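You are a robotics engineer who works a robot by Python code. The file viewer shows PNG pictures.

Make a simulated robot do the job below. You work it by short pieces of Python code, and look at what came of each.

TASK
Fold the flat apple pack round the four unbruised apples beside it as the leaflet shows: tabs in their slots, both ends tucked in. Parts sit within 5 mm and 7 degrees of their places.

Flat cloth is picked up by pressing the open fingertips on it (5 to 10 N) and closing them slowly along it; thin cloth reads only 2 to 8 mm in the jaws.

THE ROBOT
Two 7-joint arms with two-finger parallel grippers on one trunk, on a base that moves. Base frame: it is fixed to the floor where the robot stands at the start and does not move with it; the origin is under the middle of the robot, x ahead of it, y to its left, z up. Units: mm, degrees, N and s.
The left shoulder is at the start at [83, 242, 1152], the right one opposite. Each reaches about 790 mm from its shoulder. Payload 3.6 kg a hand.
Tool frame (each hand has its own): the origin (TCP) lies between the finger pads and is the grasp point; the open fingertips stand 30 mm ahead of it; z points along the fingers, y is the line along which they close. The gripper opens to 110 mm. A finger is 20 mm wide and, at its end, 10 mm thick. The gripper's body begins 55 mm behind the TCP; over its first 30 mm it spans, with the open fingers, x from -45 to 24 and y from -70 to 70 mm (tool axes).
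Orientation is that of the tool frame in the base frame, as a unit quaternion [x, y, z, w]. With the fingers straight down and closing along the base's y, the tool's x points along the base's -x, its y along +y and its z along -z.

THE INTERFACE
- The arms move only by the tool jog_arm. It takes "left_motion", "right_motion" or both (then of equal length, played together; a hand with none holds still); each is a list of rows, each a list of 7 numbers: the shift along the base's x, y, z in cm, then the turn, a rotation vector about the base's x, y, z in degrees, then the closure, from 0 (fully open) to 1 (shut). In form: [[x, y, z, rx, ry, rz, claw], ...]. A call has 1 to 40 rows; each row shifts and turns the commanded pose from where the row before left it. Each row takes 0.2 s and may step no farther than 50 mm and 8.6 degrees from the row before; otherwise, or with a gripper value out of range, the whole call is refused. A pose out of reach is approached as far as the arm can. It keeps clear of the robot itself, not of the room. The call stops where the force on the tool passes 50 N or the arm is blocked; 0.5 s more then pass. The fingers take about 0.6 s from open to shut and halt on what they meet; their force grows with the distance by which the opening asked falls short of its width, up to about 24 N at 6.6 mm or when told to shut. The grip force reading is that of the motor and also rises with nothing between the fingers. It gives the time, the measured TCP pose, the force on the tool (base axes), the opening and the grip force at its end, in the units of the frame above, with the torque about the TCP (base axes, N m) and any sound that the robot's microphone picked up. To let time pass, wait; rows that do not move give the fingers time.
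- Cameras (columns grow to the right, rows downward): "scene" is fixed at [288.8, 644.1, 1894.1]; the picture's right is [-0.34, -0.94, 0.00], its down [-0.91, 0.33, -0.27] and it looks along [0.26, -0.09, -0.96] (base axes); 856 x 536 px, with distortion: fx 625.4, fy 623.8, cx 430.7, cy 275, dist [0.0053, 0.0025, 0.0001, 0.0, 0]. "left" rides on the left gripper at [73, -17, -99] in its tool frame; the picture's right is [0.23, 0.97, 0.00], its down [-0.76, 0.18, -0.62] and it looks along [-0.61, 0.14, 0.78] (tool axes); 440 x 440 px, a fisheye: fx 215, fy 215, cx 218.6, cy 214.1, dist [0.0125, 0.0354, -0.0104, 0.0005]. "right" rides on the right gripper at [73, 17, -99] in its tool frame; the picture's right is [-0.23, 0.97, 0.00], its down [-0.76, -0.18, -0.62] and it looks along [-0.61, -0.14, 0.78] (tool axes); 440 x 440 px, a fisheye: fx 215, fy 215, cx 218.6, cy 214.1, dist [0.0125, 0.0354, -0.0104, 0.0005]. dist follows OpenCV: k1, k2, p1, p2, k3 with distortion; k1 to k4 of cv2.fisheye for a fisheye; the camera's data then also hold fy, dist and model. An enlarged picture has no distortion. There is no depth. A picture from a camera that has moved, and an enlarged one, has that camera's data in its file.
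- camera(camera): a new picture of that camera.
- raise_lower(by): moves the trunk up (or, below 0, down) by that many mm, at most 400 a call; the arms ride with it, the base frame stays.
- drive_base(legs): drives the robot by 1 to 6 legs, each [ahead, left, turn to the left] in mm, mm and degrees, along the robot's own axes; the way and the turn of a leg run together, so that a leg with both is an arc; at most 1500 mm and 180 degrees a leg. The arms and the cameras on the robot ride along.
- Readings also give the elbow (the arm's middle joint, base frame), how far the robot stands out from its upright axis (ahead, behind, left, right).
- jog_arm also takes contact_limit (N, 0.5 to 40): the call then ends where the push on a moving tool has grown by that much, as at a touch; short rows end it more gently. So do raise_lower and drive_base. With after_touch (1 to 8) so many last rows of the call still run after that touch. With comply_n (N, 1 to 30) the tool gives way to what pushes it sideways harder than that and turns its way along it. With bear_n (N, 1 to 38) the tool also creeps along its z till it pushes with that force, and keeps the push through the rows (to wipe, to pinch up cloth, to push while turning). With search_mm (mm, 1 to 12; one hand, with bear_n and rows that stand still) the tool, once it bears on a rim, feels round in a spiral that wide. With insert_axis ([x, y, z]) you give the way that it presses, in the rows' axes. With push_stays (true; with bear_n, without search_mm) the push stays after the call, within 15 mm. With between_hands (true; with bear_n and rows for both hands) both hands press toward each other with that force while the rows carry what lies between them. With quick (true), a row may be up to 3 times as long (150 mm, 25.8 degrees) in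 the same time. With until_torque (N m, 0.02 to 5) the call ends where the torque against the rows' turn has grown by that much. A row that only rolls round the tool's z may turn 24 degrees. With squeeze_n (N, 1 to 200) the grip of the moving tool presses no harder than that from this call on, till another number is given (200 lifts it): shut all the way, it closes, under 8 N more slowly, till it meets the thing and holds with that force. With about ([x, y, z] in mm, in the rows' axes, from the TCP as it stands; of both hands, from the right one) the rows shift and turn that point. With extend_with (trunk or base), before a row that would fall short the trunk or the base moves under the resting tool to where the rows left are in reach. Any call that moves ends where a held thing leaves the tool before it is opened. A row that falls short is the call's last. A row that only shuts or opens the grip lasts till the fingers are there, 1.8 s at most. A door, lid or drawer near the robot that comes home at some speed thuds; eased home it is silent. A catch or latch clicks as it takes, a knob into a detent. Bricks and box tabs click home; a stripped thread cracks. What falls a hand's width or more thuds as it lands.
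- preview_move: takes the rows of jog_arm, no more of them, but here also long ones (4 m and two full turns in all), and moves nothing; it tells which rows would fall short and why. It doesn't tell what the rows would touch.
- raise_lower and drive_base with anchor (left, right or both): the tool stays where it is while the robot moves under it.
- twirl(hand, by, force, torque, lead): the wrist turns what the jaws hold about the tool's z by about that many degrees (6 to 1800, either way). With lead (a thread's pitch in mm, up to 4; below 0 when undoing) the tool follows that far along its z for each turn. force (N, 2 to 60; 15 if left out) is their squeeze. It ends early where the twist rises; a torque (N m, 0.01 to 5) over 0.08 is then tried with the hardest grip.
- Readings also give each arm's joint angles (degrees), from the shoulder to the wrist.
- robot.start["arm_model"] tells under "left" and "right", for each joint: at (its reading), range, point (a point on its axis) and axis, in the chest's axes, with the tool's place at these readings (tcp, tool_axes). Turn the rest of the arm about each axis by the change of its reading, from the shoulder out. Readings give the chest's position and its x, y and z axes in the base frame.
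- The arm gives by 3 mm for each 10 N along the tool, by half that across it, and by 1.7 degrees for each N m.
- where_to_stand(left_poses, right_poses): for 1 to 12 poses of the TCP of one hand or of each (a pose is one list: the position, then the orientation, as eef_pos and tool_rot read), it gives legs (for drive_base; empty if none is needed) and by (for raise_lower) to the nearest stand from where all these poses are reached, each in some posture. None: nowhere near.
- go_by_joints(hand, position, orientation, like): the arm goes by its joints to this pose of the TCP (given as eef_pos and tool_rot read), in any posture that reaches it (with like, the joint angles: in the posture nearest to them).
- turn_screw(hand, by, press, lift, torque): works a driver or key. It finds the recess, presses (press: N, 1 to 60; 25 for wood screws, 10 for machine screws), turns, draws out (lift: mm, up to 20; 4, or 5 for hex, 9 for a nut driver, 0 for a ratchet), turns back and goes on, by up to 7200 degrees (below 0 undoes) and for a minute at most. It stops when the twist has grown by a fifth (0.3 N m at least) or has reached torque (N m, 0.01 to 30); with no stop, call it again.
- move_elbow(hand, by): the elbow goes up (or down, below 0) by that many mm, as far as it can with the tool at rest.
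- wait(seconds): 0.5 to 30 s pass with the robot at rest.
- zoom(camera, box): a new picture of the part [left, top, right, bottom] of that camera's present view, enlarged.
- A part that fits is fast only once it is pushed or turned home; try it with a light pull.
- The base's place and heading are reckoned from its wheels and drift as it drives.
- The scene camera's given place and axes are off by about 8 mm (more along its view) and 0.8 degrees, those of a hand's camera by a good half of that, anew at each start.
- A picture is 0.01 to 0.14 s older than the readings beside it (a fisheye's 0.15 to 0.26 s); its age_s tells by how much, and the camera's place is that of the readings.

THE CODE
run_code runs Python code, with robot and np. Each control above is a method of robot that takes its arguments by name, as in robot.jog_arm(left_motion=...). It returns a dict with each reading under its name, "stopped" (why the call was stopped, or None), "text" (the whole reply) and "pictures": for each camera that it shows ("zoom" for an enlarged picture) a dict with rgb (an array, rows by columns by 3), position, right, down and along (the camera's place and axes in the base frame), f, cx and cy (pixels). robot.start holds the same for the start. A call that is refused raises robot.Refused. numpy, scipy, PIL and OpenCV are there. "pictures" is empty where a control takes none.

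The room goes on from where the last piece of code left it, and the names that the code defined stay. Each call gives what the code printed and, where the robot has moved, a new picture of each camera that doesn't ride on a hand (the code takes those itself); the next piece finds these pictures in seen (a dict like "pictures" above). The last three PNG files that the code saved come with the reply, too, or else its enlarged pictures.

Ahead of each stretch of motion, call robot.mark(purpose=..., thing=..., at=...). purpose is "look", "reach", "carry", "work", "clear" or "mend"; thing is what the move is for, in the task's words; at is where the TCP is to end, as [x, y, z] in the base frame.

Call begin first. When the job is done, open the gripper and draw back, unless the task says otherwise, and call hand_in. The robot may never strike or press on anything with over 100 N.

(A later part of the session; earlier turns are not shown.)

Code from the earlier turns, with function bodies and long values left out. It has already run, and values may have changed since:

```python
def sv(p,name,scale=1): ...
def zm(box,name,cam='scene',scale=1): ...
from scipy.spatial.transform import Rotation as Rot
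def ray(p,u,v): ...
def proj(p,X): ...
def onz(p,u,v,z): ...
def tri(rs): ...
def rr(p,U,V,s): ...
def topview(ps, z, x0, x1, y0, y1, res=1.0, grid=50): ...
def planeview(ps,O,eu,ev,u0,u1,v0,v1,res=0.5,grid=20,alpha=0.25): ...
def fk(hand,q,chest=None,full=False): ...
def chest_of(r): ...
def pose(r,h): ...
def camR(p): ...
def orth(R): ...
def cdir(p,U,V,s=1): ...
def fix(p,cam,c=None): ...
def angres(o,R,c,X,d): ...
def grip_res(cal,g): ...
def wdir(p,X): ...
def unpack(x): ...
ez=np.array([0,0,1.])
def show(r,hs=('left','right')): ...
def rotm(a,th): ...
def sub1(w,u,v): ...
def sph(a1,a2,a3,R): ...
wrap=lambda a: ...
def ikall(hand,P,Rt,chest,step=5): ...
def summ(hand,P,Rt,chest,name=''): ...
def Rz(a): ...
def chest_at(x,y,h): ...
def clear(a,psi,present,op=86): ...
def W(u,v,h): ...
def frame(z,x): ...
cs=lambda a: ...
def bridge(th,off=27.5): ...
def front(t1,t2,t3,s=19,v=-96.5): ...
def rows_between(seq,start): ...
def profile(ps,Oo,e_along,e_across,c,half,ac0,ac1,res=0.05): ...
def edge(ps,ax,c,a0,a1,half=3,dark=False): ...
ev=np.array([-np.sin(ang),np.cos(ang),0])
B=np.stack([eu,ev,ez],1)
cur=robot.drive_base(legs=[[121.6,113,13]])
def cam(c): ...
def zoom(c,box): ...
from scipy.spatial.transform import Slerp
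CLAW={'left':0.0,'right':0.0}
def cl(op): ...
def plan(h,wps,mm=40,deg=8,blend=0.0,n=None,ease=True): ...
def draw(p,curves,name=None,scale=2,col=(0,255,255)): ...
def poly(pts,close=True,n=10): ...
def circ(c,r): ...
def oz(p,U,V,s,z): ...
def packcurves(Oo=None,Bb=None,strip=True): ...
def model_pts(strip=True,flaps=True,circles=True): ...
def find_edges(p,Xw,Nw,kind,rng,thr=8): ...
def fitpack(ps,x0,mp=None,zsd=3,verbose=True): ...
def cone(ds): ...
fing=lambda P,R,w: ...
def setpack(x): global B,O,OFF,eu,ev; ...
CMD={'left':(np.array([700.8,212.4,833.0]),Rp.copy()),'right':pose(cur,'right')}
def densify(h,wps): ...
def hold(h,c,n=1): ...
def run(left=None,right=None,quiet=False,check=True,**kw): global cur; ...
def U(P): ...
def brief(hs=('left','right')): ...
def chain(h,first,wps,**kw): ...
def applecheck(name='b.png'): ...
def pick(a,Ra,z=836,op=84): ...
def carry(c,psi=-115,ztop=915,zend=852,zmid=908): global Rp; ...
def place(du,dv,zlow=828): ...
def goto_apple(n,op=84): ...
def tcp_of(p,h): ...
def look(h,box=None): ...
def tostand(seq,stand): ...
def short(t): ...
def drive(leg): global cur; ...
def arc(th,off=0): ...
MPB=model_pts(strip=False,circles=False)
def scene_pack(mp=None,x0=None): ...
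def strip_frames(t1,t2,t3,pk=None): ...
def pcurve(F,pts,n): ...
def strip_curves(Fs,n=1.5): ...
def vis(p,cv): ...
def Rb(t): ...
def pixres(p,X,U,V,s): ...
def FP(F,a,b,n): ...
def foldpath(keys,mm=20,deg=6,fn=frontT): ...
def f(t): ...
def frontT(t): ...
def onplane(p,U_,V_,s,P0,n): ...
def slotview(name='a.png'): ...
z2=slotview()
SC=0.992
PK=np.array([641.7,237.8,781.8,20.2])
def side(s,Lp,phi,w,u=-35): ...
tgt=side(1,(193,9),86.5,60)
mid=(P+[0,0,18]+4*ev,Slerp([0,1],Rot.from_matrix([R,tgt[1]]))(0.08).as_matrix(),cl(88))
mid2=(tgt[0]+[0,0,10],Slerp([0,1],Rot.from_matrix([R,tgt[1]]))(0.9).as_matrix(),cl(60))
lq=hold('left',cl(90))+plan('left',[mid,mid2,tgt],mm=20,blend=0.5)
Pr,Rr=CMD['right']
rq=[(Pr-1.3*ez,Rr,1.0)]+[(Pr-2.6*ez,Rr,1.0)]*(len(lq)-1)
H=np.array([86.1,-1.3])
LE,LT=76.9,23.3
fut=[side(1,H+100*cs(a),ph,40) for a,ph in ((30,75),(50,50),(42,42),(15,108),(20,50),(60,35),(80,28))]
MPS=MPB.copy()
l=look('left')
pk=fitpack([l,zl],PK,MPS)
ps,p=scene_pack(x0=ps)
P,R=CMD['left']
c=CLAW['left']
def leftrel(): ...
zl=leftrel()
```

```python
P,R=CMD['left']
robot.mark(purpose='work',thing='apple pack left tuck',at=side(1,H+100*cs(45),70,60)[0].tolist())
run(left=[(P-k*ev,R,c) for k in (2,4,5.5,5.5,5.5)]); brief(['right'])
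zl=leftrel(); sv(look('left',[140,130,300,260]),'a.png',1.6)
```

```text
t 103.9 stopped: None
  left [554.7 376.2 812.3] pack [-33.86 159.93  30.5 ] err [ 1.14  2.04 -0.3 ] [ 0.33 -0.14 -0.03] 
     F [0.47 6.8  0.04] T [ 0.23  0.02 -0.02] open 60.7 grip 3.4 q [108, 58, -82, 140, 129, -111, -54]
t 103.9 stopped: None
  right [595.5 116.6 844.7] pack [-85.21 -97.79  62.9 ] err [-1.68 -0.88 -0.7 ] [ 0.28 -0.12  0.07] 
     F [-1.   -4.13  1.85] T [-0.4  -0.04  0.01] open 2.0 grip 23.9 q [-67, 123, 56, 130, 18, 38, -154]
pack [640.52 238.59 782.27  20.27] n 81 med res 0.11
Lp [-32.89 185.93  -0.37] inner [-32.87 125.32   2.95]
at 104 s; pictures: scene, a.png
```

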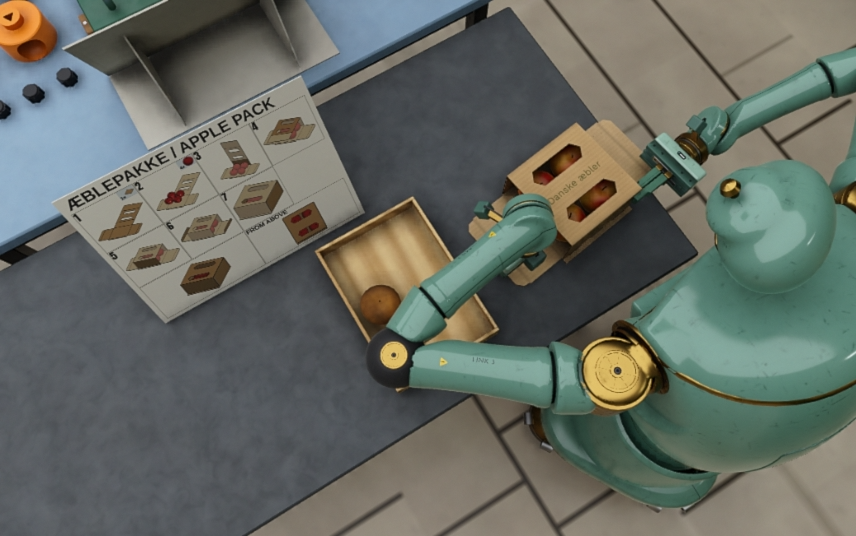

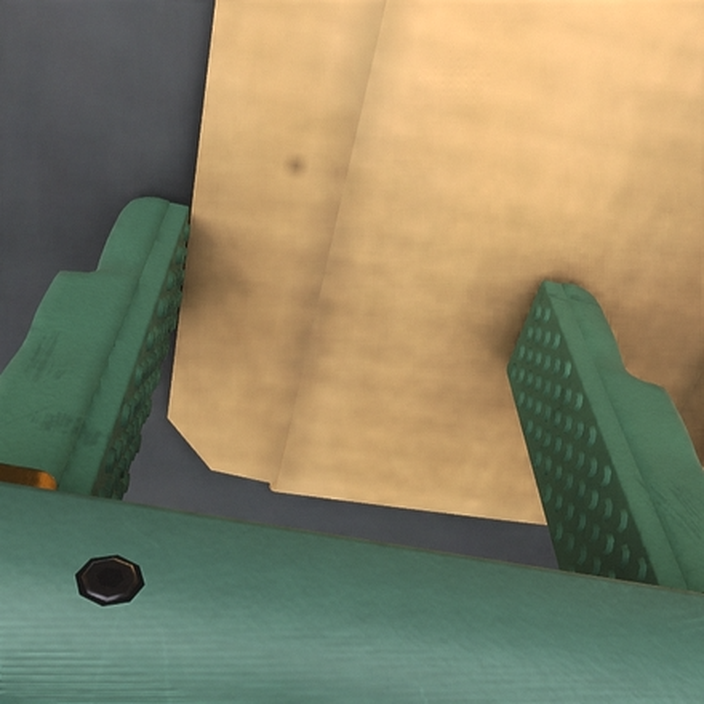

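```python
P,R=CMD['left']; DL=P-side(1,(183.1,-0.6),86.5,60)[0]; print(B.T@DL)
def sideL(Lp,phi,w,u=-35):
    P,R,c=side(1,Lp,phi,w,u); return P+DL,R,c
def lift(a): return sideL(H+(97+a/100)*cs(a+0.4),86.5-a*0.25-a*a*0.0085,60)
run(left=[lift(a) for a in (1,3,6,10,14,14)]); 
if (B.T@cur['left_ft_force'])[1]>2.5:
    run(left=[lift(a) for a in (16,20,25,30,35,40,45,48.5,50,50)]); brief(['right'])
sv(look('left',[100,60,340,270]),'a.png',2)
```

```text
[ 0.    2.9  -0.38]
t 105.4 stopped: None
  left [555.  373.4 837.4] pack [-34.54 157.2   55.6 ] err [ 0.46 -0.75 -1.06] [ 0.18  0.11 -0.11] 
     F [-0.19  0.07  0.7 ] T [ 0.03 -0.02 -0.03] open 59.1 grip 0.0 q [109, 62, -78, 140, 132, -108, -59]
at 105 s; pictures: scene, a.png
```

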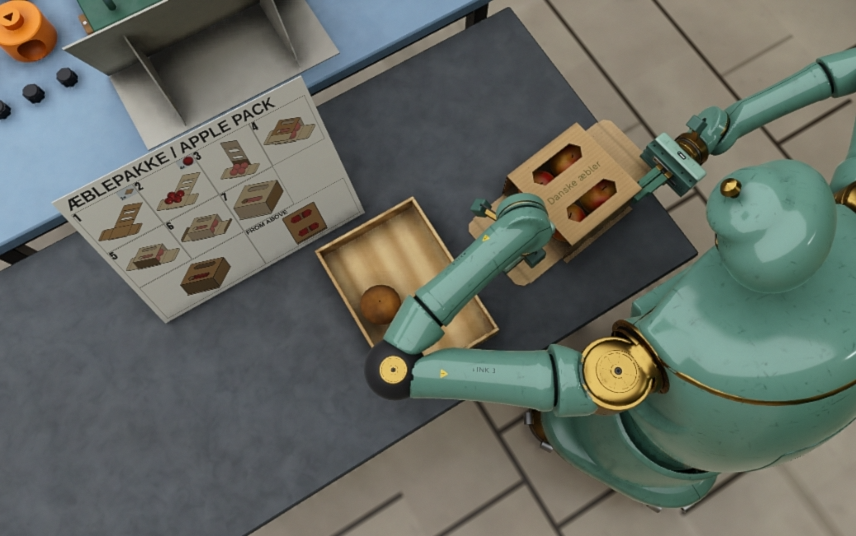

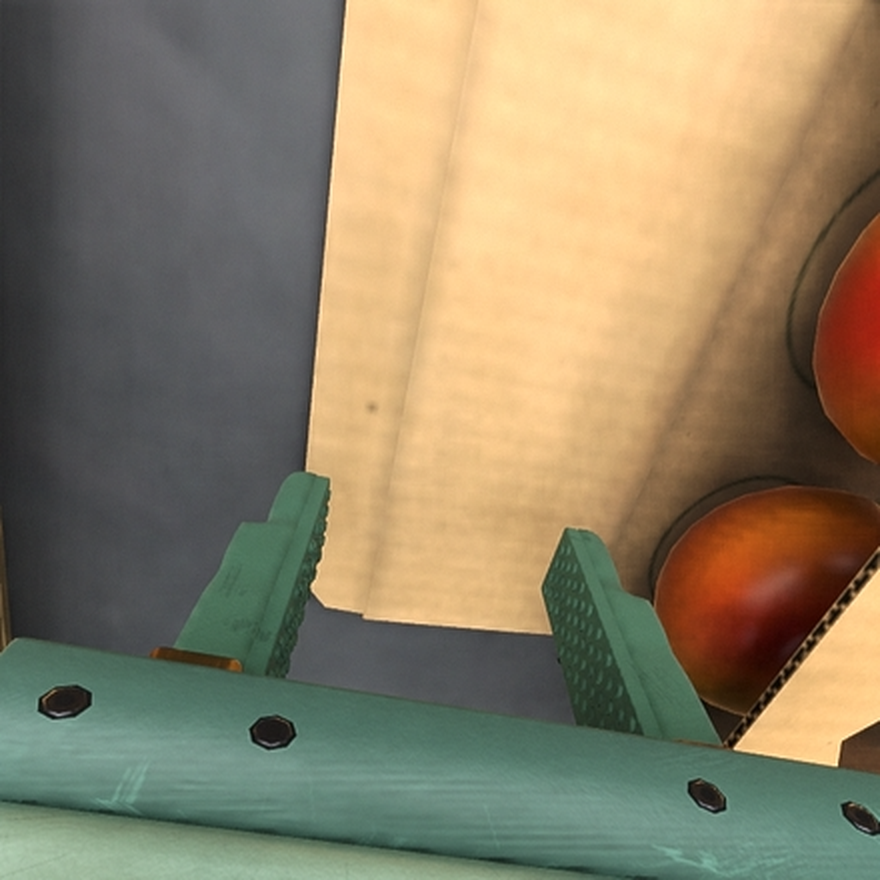

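```python
ENDP=[(0,-83.3),(77.5,-83.3),(77.5,83.3),(0,83.3)]
TUCKP=[(0,-81.3),(13.3,-79),(23.4,-67),(23.4,67),(13.3,79),(0,81.3)]
def flap_frames(s,al,be,pk,sc=1.0):
    Q=Rz(pk[3])*sc; p=np.array([86.7,-1.3]); out=[]
    for t,L in ((al,77.5),(al+be,23.4)):
        a=cs(t); n=cs(t+90); out.append((pk[:3]+Q@[0,s*p[0],p[1]],Q@np.array([[0,1,0],[s*a[0],0,s*n[0]],[a[1],0,n[1]]]))); p=p+L*a
    return out
def flap_curves(s,al,be,pk,sc=1.0,n=1.3):
    F=flap_frames(s,al,be,pk,sc); return [pcurve(F[0],ENDP,n),pcurve(F[1],TUCKP,n)]
zs=look('scene',[490,235,590,300]); ps,p=scene_pack(x0=ps)
draw(zs,flap_curves(1,0,0,ps)+packcurves(ps[:3],Rz(ps[3]),False)[6:],'a.png',1.3)
zl=leftrel()
r=look('right'); sv(r,'b.png',1.6)
```

```text
pack [642.95 237.62 780.63  20.1 ] n 48 med res 0.06
pack [640.42 239.35 782.36  20.12] n 79 med res 0.12
Lp [-33.7  179.9   21.79] inner [-33.79 121.44  30.46]
at 105 s; pictures: a.png, b.png
```

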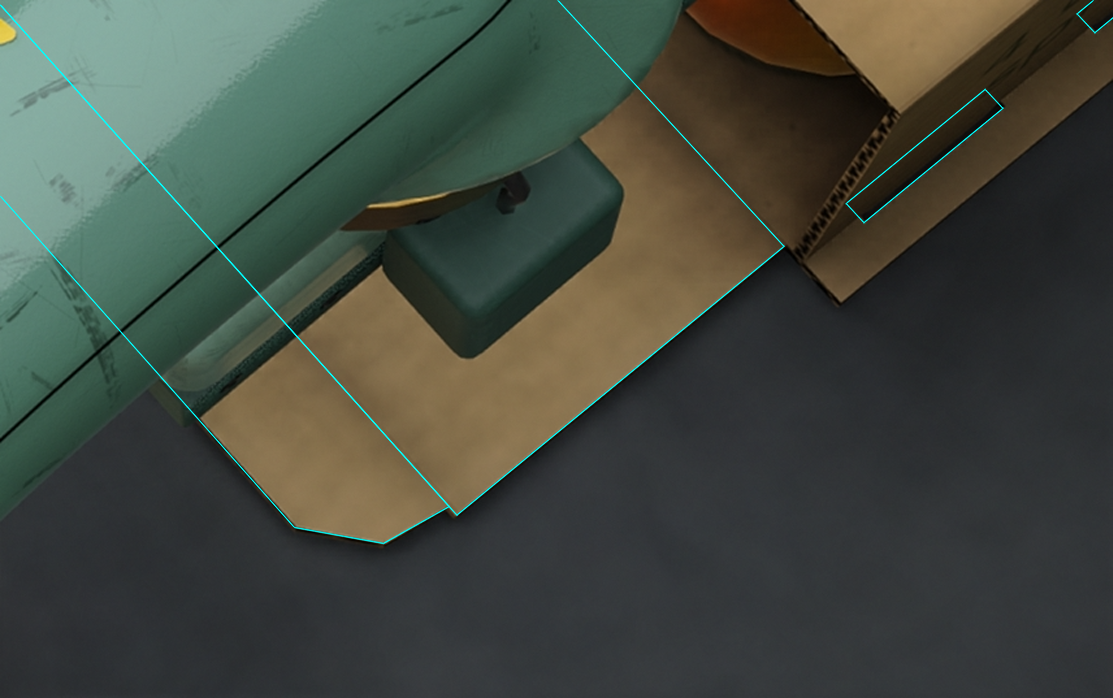

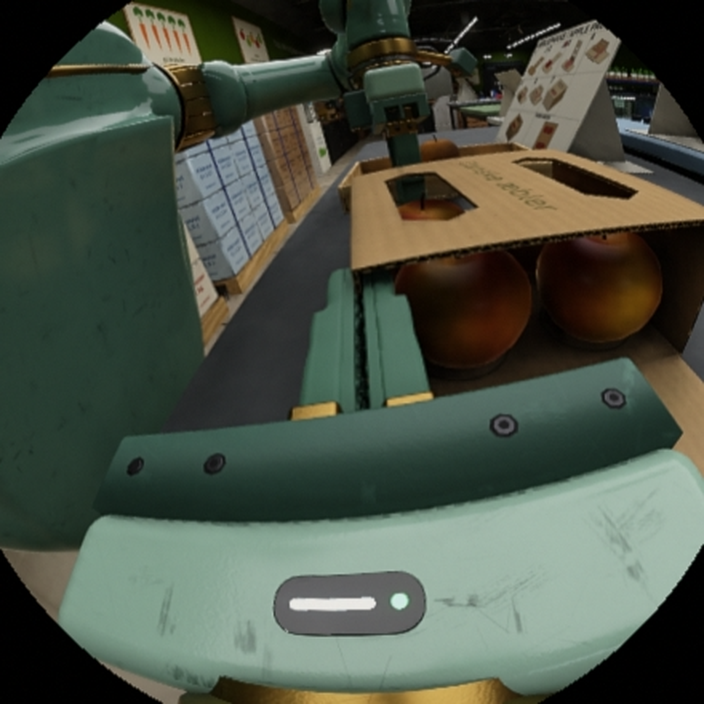

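```python
PR0,RR0=CMD['right']
def tip_pack(a):
    Q=rotm(ev,np.radians(a)); Bk=W(86,0,-2.6); return Bk+Q@(PR0-Bk),Q@RR0,1.0
print(U(tip_pack(3)[0])-U(PR0))
lq=plan('left',[sideL((190,16),82,72,-46),sideL((190,0.5),82,72,-48)],n=6,blend=0.1)
rq=[tip_pack(a) for a in (0.3,0.9,1.6,2.3,2.8,3.0)]
robot.mark(purpose='mend',thing='apple pack left tuck',at=lq[-1][0].tolist())
run(left=lq,right=rq)
zl=look('left',[120,100,340,270]); sv(zl,'a.png',2); sv(look('right'),'b.png',1.6)
zs=look('scene',[490,235,590,300]); draw(zs,flap_curves(1,0,0,ps)+packcurves(ps[:3],Rz(ps[3]),False)[6:],'c.png',1.0);
```

```text
[ 3.7  -0.    8.78]
t 107.0 stopped: None
  left [541.9 373.8 815.7] pack [-46.7 162.1  33.9] err [ 1.3   0.67 -0.94] [-0.17 -0.06  0.01] 
     F [ 0.33 -0.55 -0.7 ] T [ 0.02  0.   -0.02] open 72.4 grip 0.0 q [106, 63, -79, 144, 126, -106, -58]
  right [597.7 118.7 854. ] pack [-82.42 -96.58  72.2 ] err [-2.59  0.33 -0.18] [ 0.2  -0.31  0.1 ] 
     F [-0.55  0.52 -2.6 ] T [-0.02 -0.02  0.02] open 2.0 grip 24.1 q [-64, 124, 54, 130, 20, 38, -152]
at 107 s; pictures: scene, a.png, b.png, c.png
```

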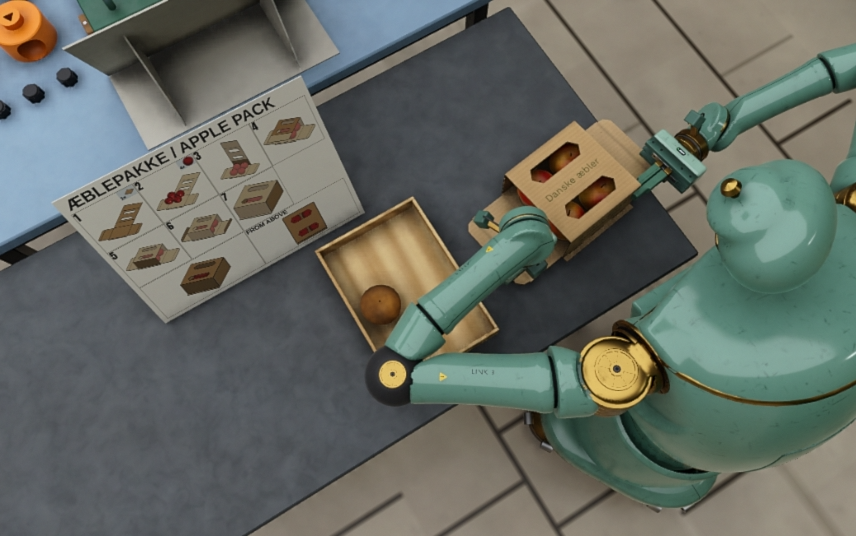

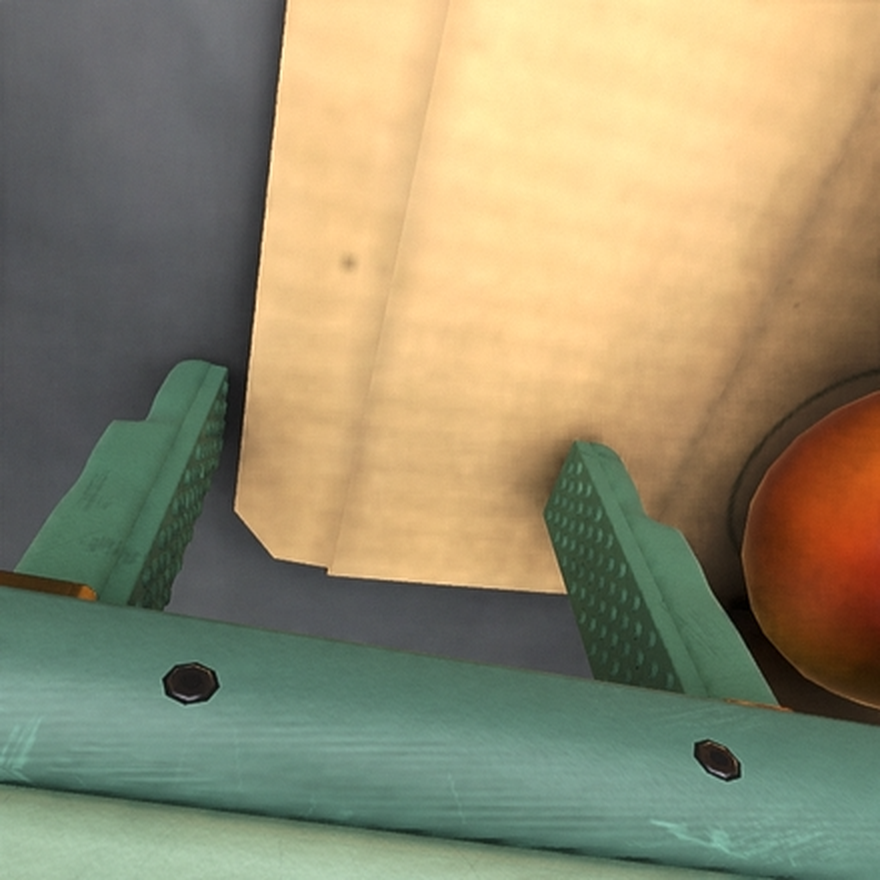

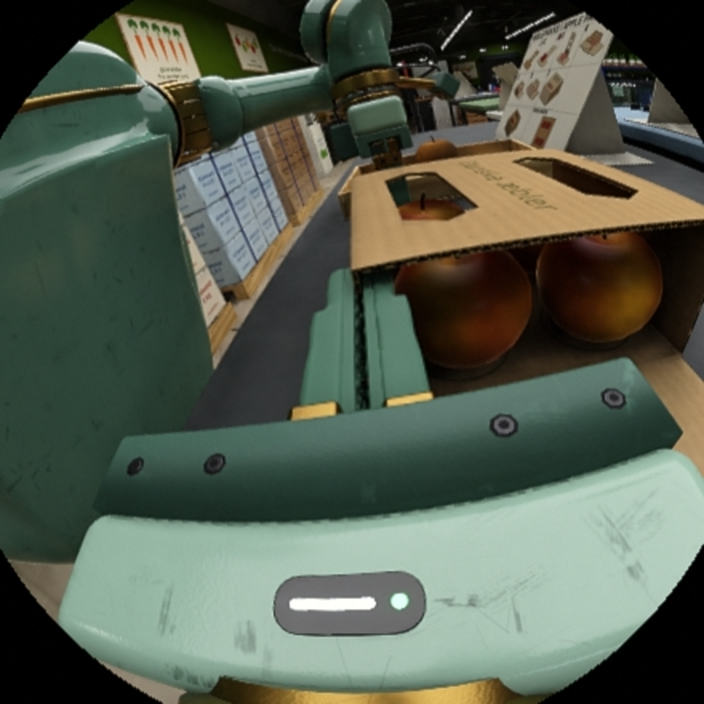

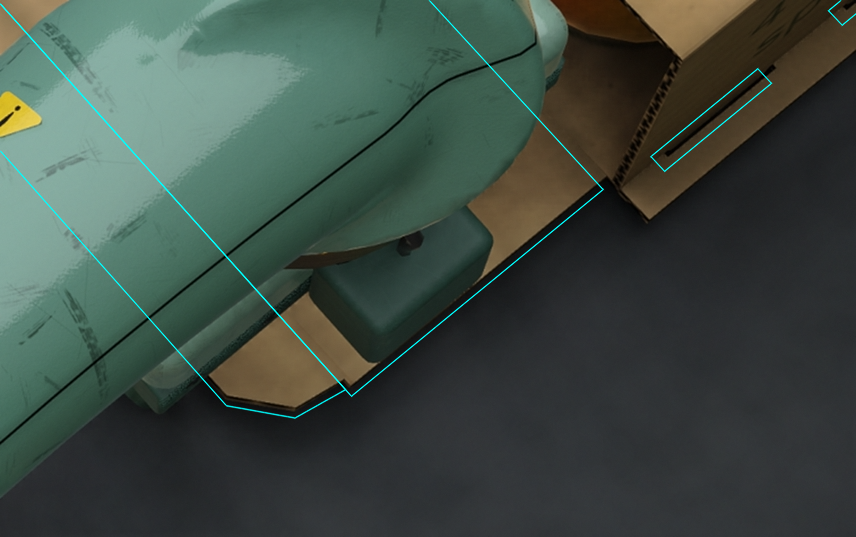

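```python
def under(a,phi,d,w,pre=2.0,u=-35): return sideL(H+(100.1-pre)*cs(a)-d*cs(phi),phi,w,u)
lq0=[sideL((189,0.5),82,72,-41),sideL((187,0.5),82,72,-35),under(2.9,82,3.3,72)]
A=[4,7,11,16,21,26,30,33,36,39,41,42,42]; PH=[81.5,80,77,73,68,62,56,50.5,46.5,44,42.5,42,42]; D=[3.3]*6+[4.5,7,9,10.5,11,11,11]; Wd=[72]*7+[66,56,44,32,22,14]
lq1=[under(*x) for x in zip(A,PH,D,Wd)]
def grip_tuck(al,phi,gap=10.2,u=-35,s=1):
    t=H+LE*cs(al)+(gap+30)*cs(phi); z=-cs(phi); return W(u,s*t[0],t[1]),frame([0,s*z[0],z[1]],[1,0,0])
fut=[(grip_tuck(a,p)[0]+DL,grip_tuck(a,p)[1],1) for a,p in ((42,42),(35,60),(25,80),(15,95),(12,104))]
print(robot.preview_move(left_motion=rows_between(lq0+lq1+fut,CMD['left']))['text'])
robot.mark(purpose='work',thing='apple pack left tuck',at=lq1[-1][0].tolist())
rq=[tip_pack(a) for a in (3,3,3,3,2.6,1.8,0.9,0.2)]
run(left=lq0+lq1[:5],right=rq)
sv(look('left',[120,100,340,270]),'a.png',2)
```

```text
every row is in reach
t 109.0 stopped: None
  left [555.9 373.3 852.3] pack [-33.73 156.79  70.5 ] err [ 1.27 -0.42 -1.22] [ 0.6   0.04 -0.17] 
     F [-1.06  3.48 -0.9 ] T [ 0.08 -0.01 -0.02] open 73.1 grip 1.8 q [102, 71, -70, 141, 130, -94, -73]
  right [593.3 116.9 845.6] pack [-87.17 -96.75  63.8 ] err [-3.87  0.16 -0.39] [ 0.32 -0.09 -0.15] 
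     F [-0.43 -1.76  0.5 ] T [-0.17 -0.02 -0.1 ] open 2.0 grip 23.5 q [-66, 123, 54, 130, 20, 38, -155]
at 109 s; pictures: scene, a.png
```

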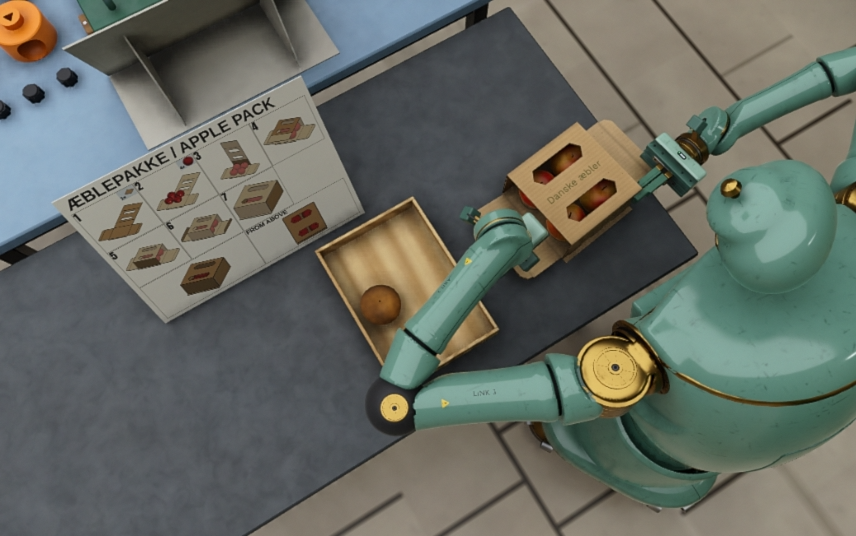

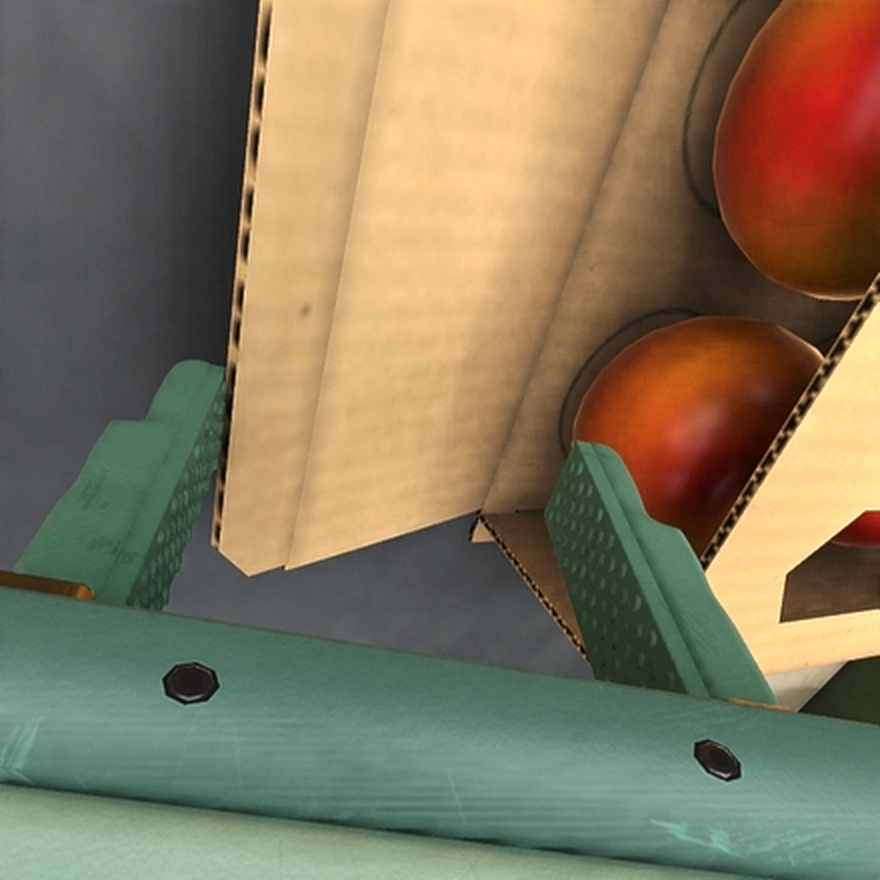

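```python
run(left=lq1[5:],right=[tip_pack(0)]*len(lq1[5:]))
zl=look('left',[120,100,340,270]); P,R=zl['tcp']; pkL=np.array([640.4,239.2,782.2,20.1])
draw(zl,vis(zl,flap_curves(1,42,0,pkL,SC)+fing(P,R,cur['left_opening']/2)),'a.png');
```

```text
t 111.0 stopped: None
  left [550.5 386.9 862.4] pack [-34.11 171.42  80.6 ] err [ 0.89  0.08 -1.28] [ 0.15 -0.16 -0.09] 
     F [-0.01  1.71 -0.9 ] T [ 0.09 -0.03 -0.02] open 14.1 grip 0.6 q [88, 90, -66, 140, 137, -60, -118]
  right [592.9 116.8 845.5] pack [-87.58 -96.71  63.7 ] err [-4.05  0.2   0.1 ] [ 0.37  0.04 -0.08] 
     F [ 1.74 -3.09  1.8 ] T [ 0.31 -0.05 -0.13] open 2.0 grip 23.4 q [-66, 123, 54, 130, 19, 38, -156]
at 111 s; pictures: scene, a.png
```

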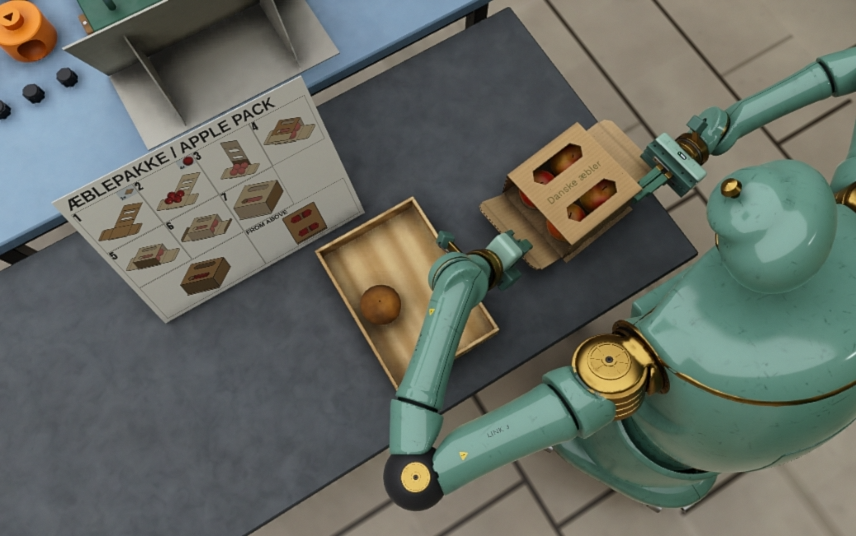

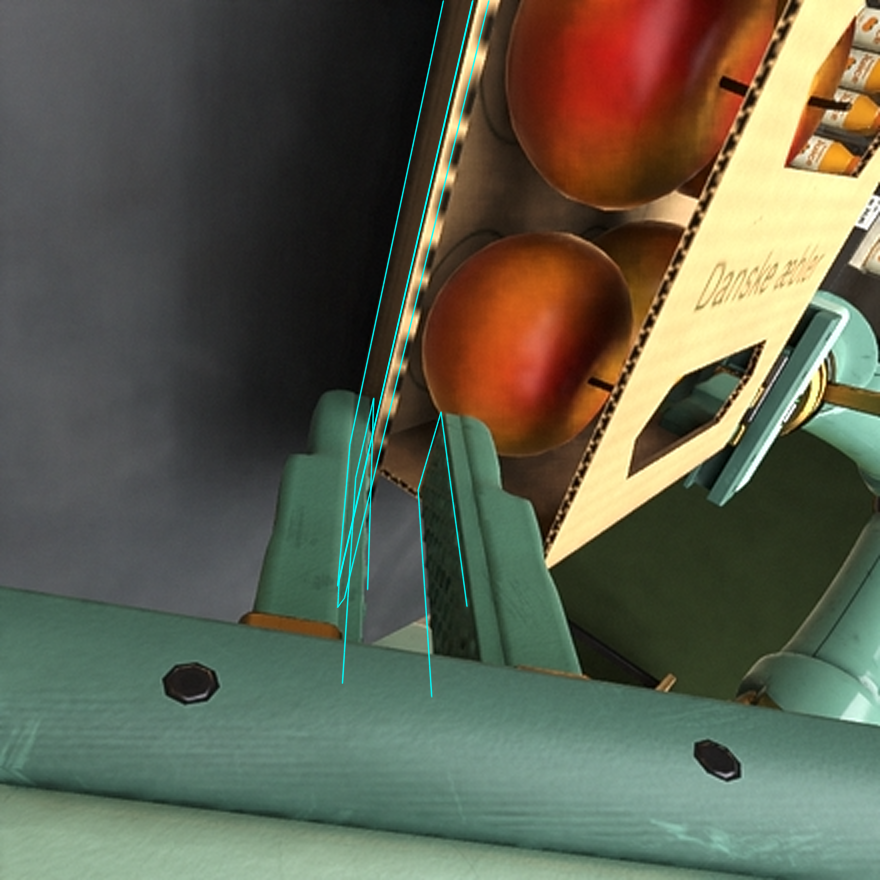

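```python
def gtL(t): 
    P,R=grip_tuck(*t); return P+DL,R
run(left=[(*gtL((45.3,45.3)),cl(14))]+[(*gtL((45.3,45.3)),1.0)],check=False)
assert 1<cur['left_opening']<4
zs=look('scene',[470,185,590,285]); draw(zs,flap_curves(1,45.3,0,ps),'b.png',1.2)
ts=foldpath([(45.3,45.3),(35,62),(24,82),(15,98),(12,105)],mm=12,deg=6,fn=gtL)
sq=[(*gtL(t),1.0) for t in ts]; sq+=[sq[-1]]*2
robot.mark(purpose='work',thing='apple pack left tuck',at=sq[-1][0].tolist())
run(left=sq); brief(['right'])
zl=look('left',[120,100,380,290]); P,R=zl['tcp']
draw(zl,vis(zl,flap_curves(1,12,93,pkL,SC)+fing(P,R,cur['left_opening']/2)),'a.png'); sv(look('right',[150,0,330,140]),'c.png',1.6)
```

```text
t 112.0 stopped: None
  left [550.3 386.9 863.2] pack [-34.29 171.49  81.4 ] err [ 0.71  0.12 -0.16] [ 0.17 -0.01 -0.15] 
     F [-0.18  2.41  0.9 ] T [ 0.06 -0.07  0.  ] open 2.1 grip 24.4 q [89, 88, -64, 140, 135, -64, -111]
t 114.8 stopped: None
  left [555.8 370.4 835. ] pack [-34.83 154.11  53.2 ] err [0.17 0.29 0.06] [-0.25  0.19 -0.07] 
     F [-0.12 -1.58  0.91] T [-0.15  0.02 -0.08] open 2.1 grip 23.7 q [122, 44, -93, 135, 145, -128, -36]
t 114.8 stopped: None
  right [593.6 118.3 845. ] pack [-86.4  -95.54  63.2 ] err [-2.88  1.37 -0.4 ] [ 0.48  0.02 -0.2 ] 
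     F [0.33 1.79 1.98] T [ 0.12 -0.06 -0.14] open 2.0 grip 24.0 q [-66, 123, 54, 130, 20, 38, -156]
at 115 s; pictures: scene, b.png, a.png, c.png
```

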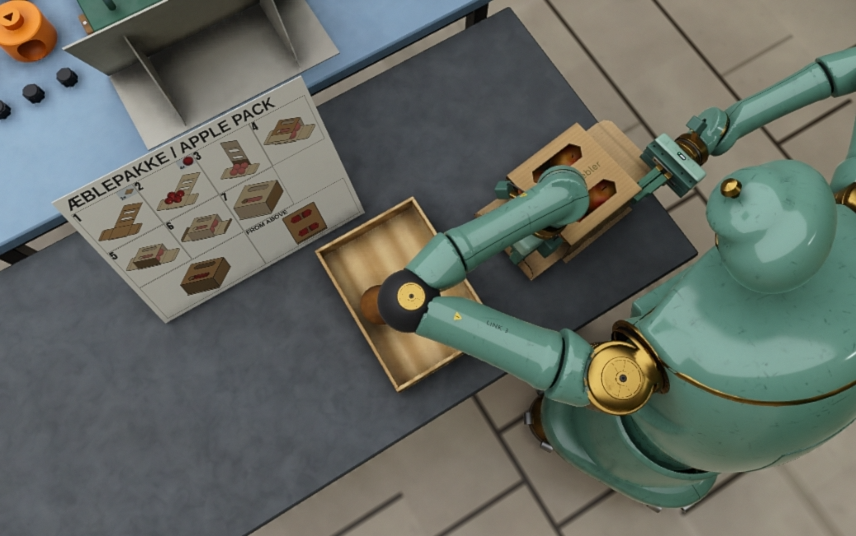

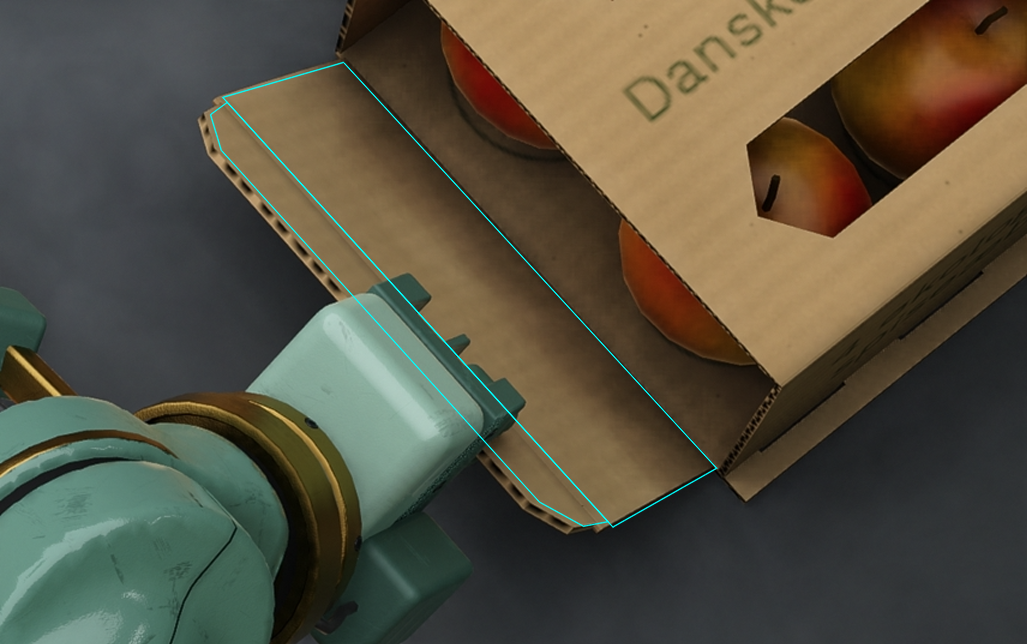

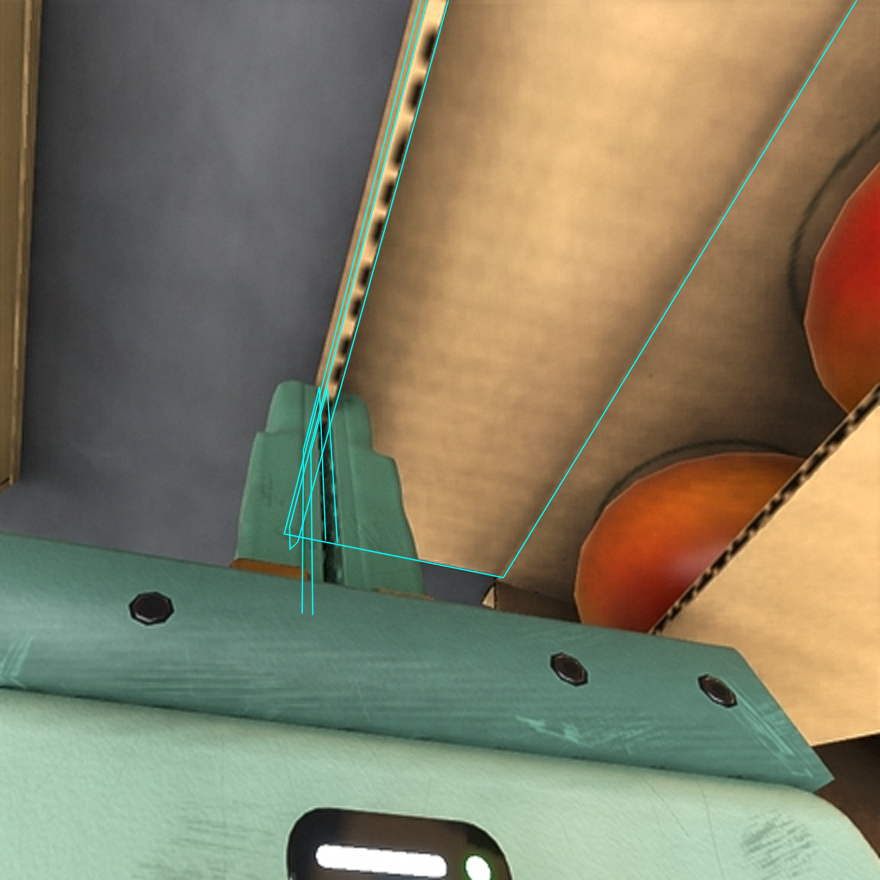

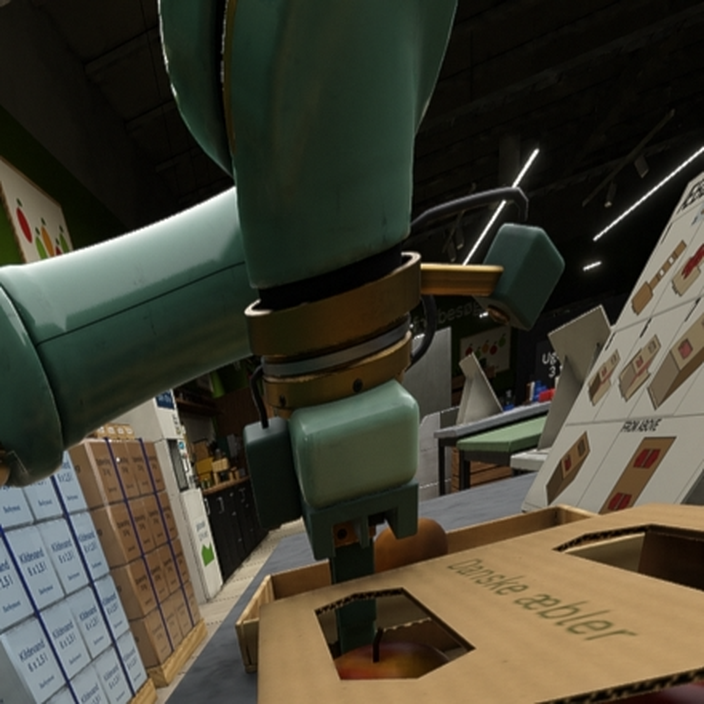

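```python
DR=B@np.array([2.8,-0.5,0.3])   # commanded minus true, right hand
def gtR(t,gap=10.2,u=-20):
    P,R=grip_tuck(*t,gap=gap,u=u,s=-1); return P+DR,R
Pr,Rr=CMD['right']; Pl,Rl=CMD['left']; Rg=gtR((0,0))[1]
wpR=[(Pr-42*ev,Rr,cl(13)),(W(-45,-228,42)+DR,Slerp([0,1],Rot.from_matrix([Rr,Rg]))(0.75).as_matrix(),cl(24)),(*gtR((0,0),gap=36),cl(24))]
fut=[(*gtR(t),1) for t in ((0,0),(6,30),(12,60),(18,90),(20,108))]
print(robot.preview_move(right_motion=rows_between(wpR+fut,CMD['right']))['text'])
robot.mark(purpose='clear',thing='apple pack',at=wpR[0][0].tolist())
run(left=[(Pl,Rl,cl(26)),(Pl-7*Rl[:,2],Rl,cl(26))],right=[(Pr,Rr,cl(13)),(Pr-4*ev,Rr,cl(13))],check=False)
robot.mark(purpose='reach',thing='apple pack right tuck',at=gtR((0,0))[0].tolist())
run(right=plan('right',wpR,mm=30,blend=0.6))
zl=look('left',[120,100,380,290]); P,R=zl['tcp']
draw(zl,vis(zl,flap_curves(1,20,85,pkL,SC)),'a.png',1.6)
ps,p=scene_pack(x0=ps)
zs=look('scene',[500,215,610,290]); draw(zs,flap_curves(1,20,85,ps)+strip_curves(strip_frames(90,180,270,ps),-1.3)[1:3],'b.png',1.4)
zr=look('right',[90,60,400,270]); draw(zr,vis(zr,flap_curves(-1,0,0,PK,SC)+fing(*zr['tcp'],cur['right_opening']/2)),'c.png');
```

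```text
right hand would fall short: row 8 (row 8: joint 2 at its end (1 is at the shoulder); short by 13.0 mm and 16.0 degrees; another posture of the arm reaches the last pose; with extend_with the robot looks for a place from which the rows are in reach)
t 116.1 stopped: None
  left [556.8 369.4 841.5] pack [-34.24 152.82  59.7 ] err [ 0.76  0.82 -0.2 ] [-0.07 -0.08 -0.11] 
     F [ 0.2   1.42 -0.3 ] T [ 0.06  0.02 -0.01] open 26.3 grip 0.9 q [123, 43, -94, 135, 147, -128, -35]
  right [595.6 113.5 845.6] pack [ -86.19 -100.74   63.8 ] err [-2.66  0.17  0.2 ] [ 0.42 -0.03  0.43] 
     F [-0.06  0.13 -0.2 ] T [-0.01 -0.01  0.  ] open 13.2 grip 0.0 q [-65, 123, 54, 130, 18, 40, -155]
t 119.3 stopped: None
  right [702.6  16.3 779.9] pack [ -19.33 -228.9    -1.9 ] err [-2.13  0.6  -0.9 ] [ 0.4  -0.07 -0.01] 
     F [ 0.06 -0.13 -0.2 ] T [ 0.02 -0.02  0.01] open 25.0 grip 0.0 q [-54, 133, 24, 100, 11, 84, -86]
pack [643.8  237.72 780.63  19.35] n 35 med res 0.21
at 119 s; pictures: scene, a.png, b.png, c.png
```

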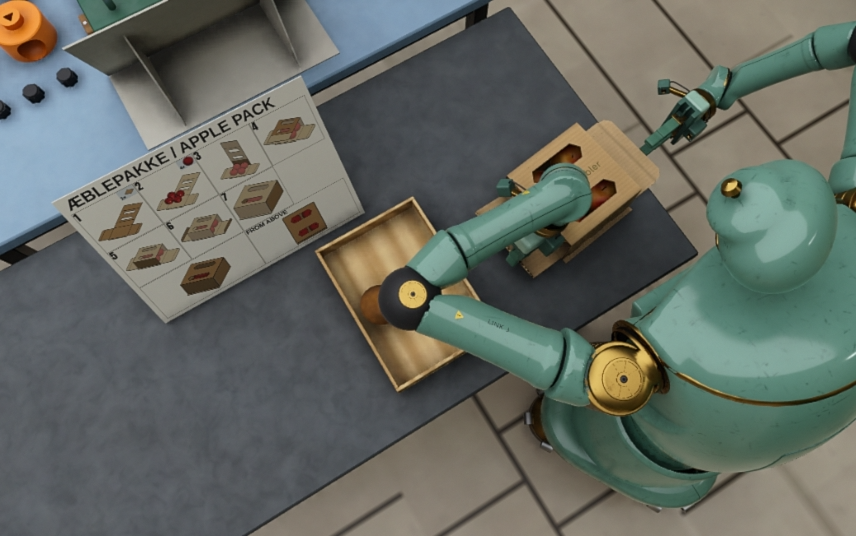

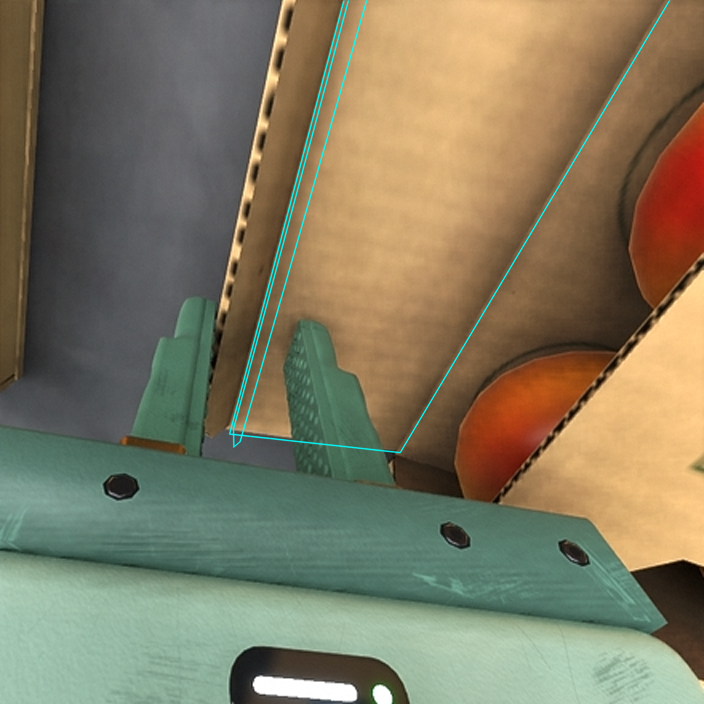

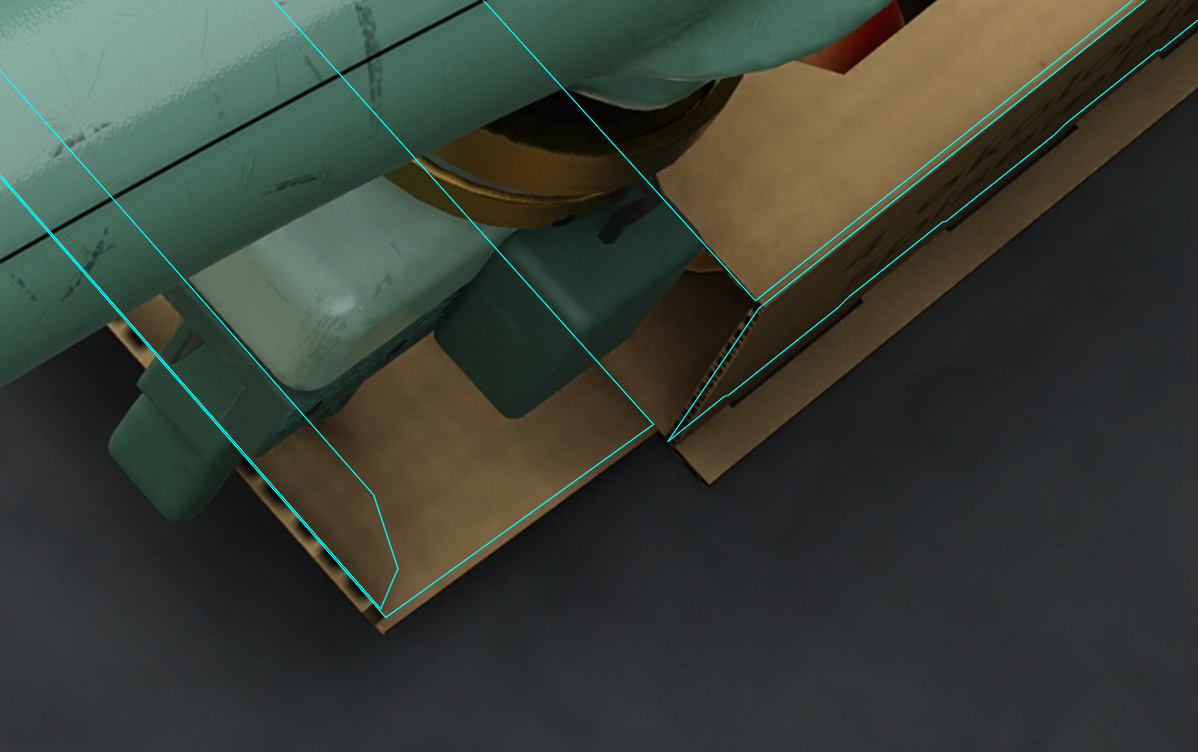

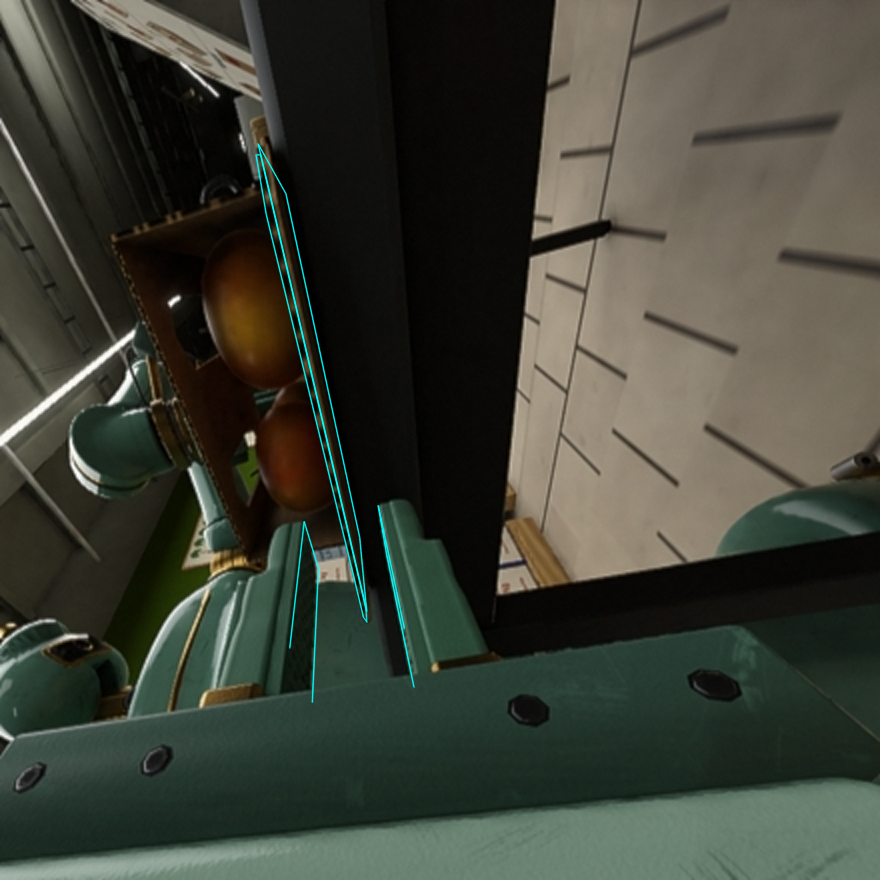

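```python
robot.mark(purpose='work',thing='apple pack left tuck',at=sideL((151,12),88,26)[0].tolist())
run(left=plan('left',[sideL((181,33),90,26)],mm=10,deg=6))
zl=look('left',[120,100,380,290]); P,R=zl['tcp']
draw(zl,vis(zl,flap_curves(1,10,45,pkL,SC)),'a.png',2)
zs=look('scene',[500,215,610,290]); sv(zs,'b.png',1.4)
zs2=look('scene',[560,110,680,230]); sv(zs2,'c.png',1.4)
```

```text
t 120.6 stopped: None
  left [550.8 385.1 843.4] pack [-34.45 169.63  61.6 ] err [ 0.55 -1.27 -1.02] [ 0.07 -0.25 -0.16] 
     F [-0.79  0.18  0.3 ] T [-0.02  0.01 -0.01] open 26.0 grip 0.1 q [113, 58, -80, 140, 139, -119, -50]
at 121 s; pictures: scene, a.png, b.png, c.png
```

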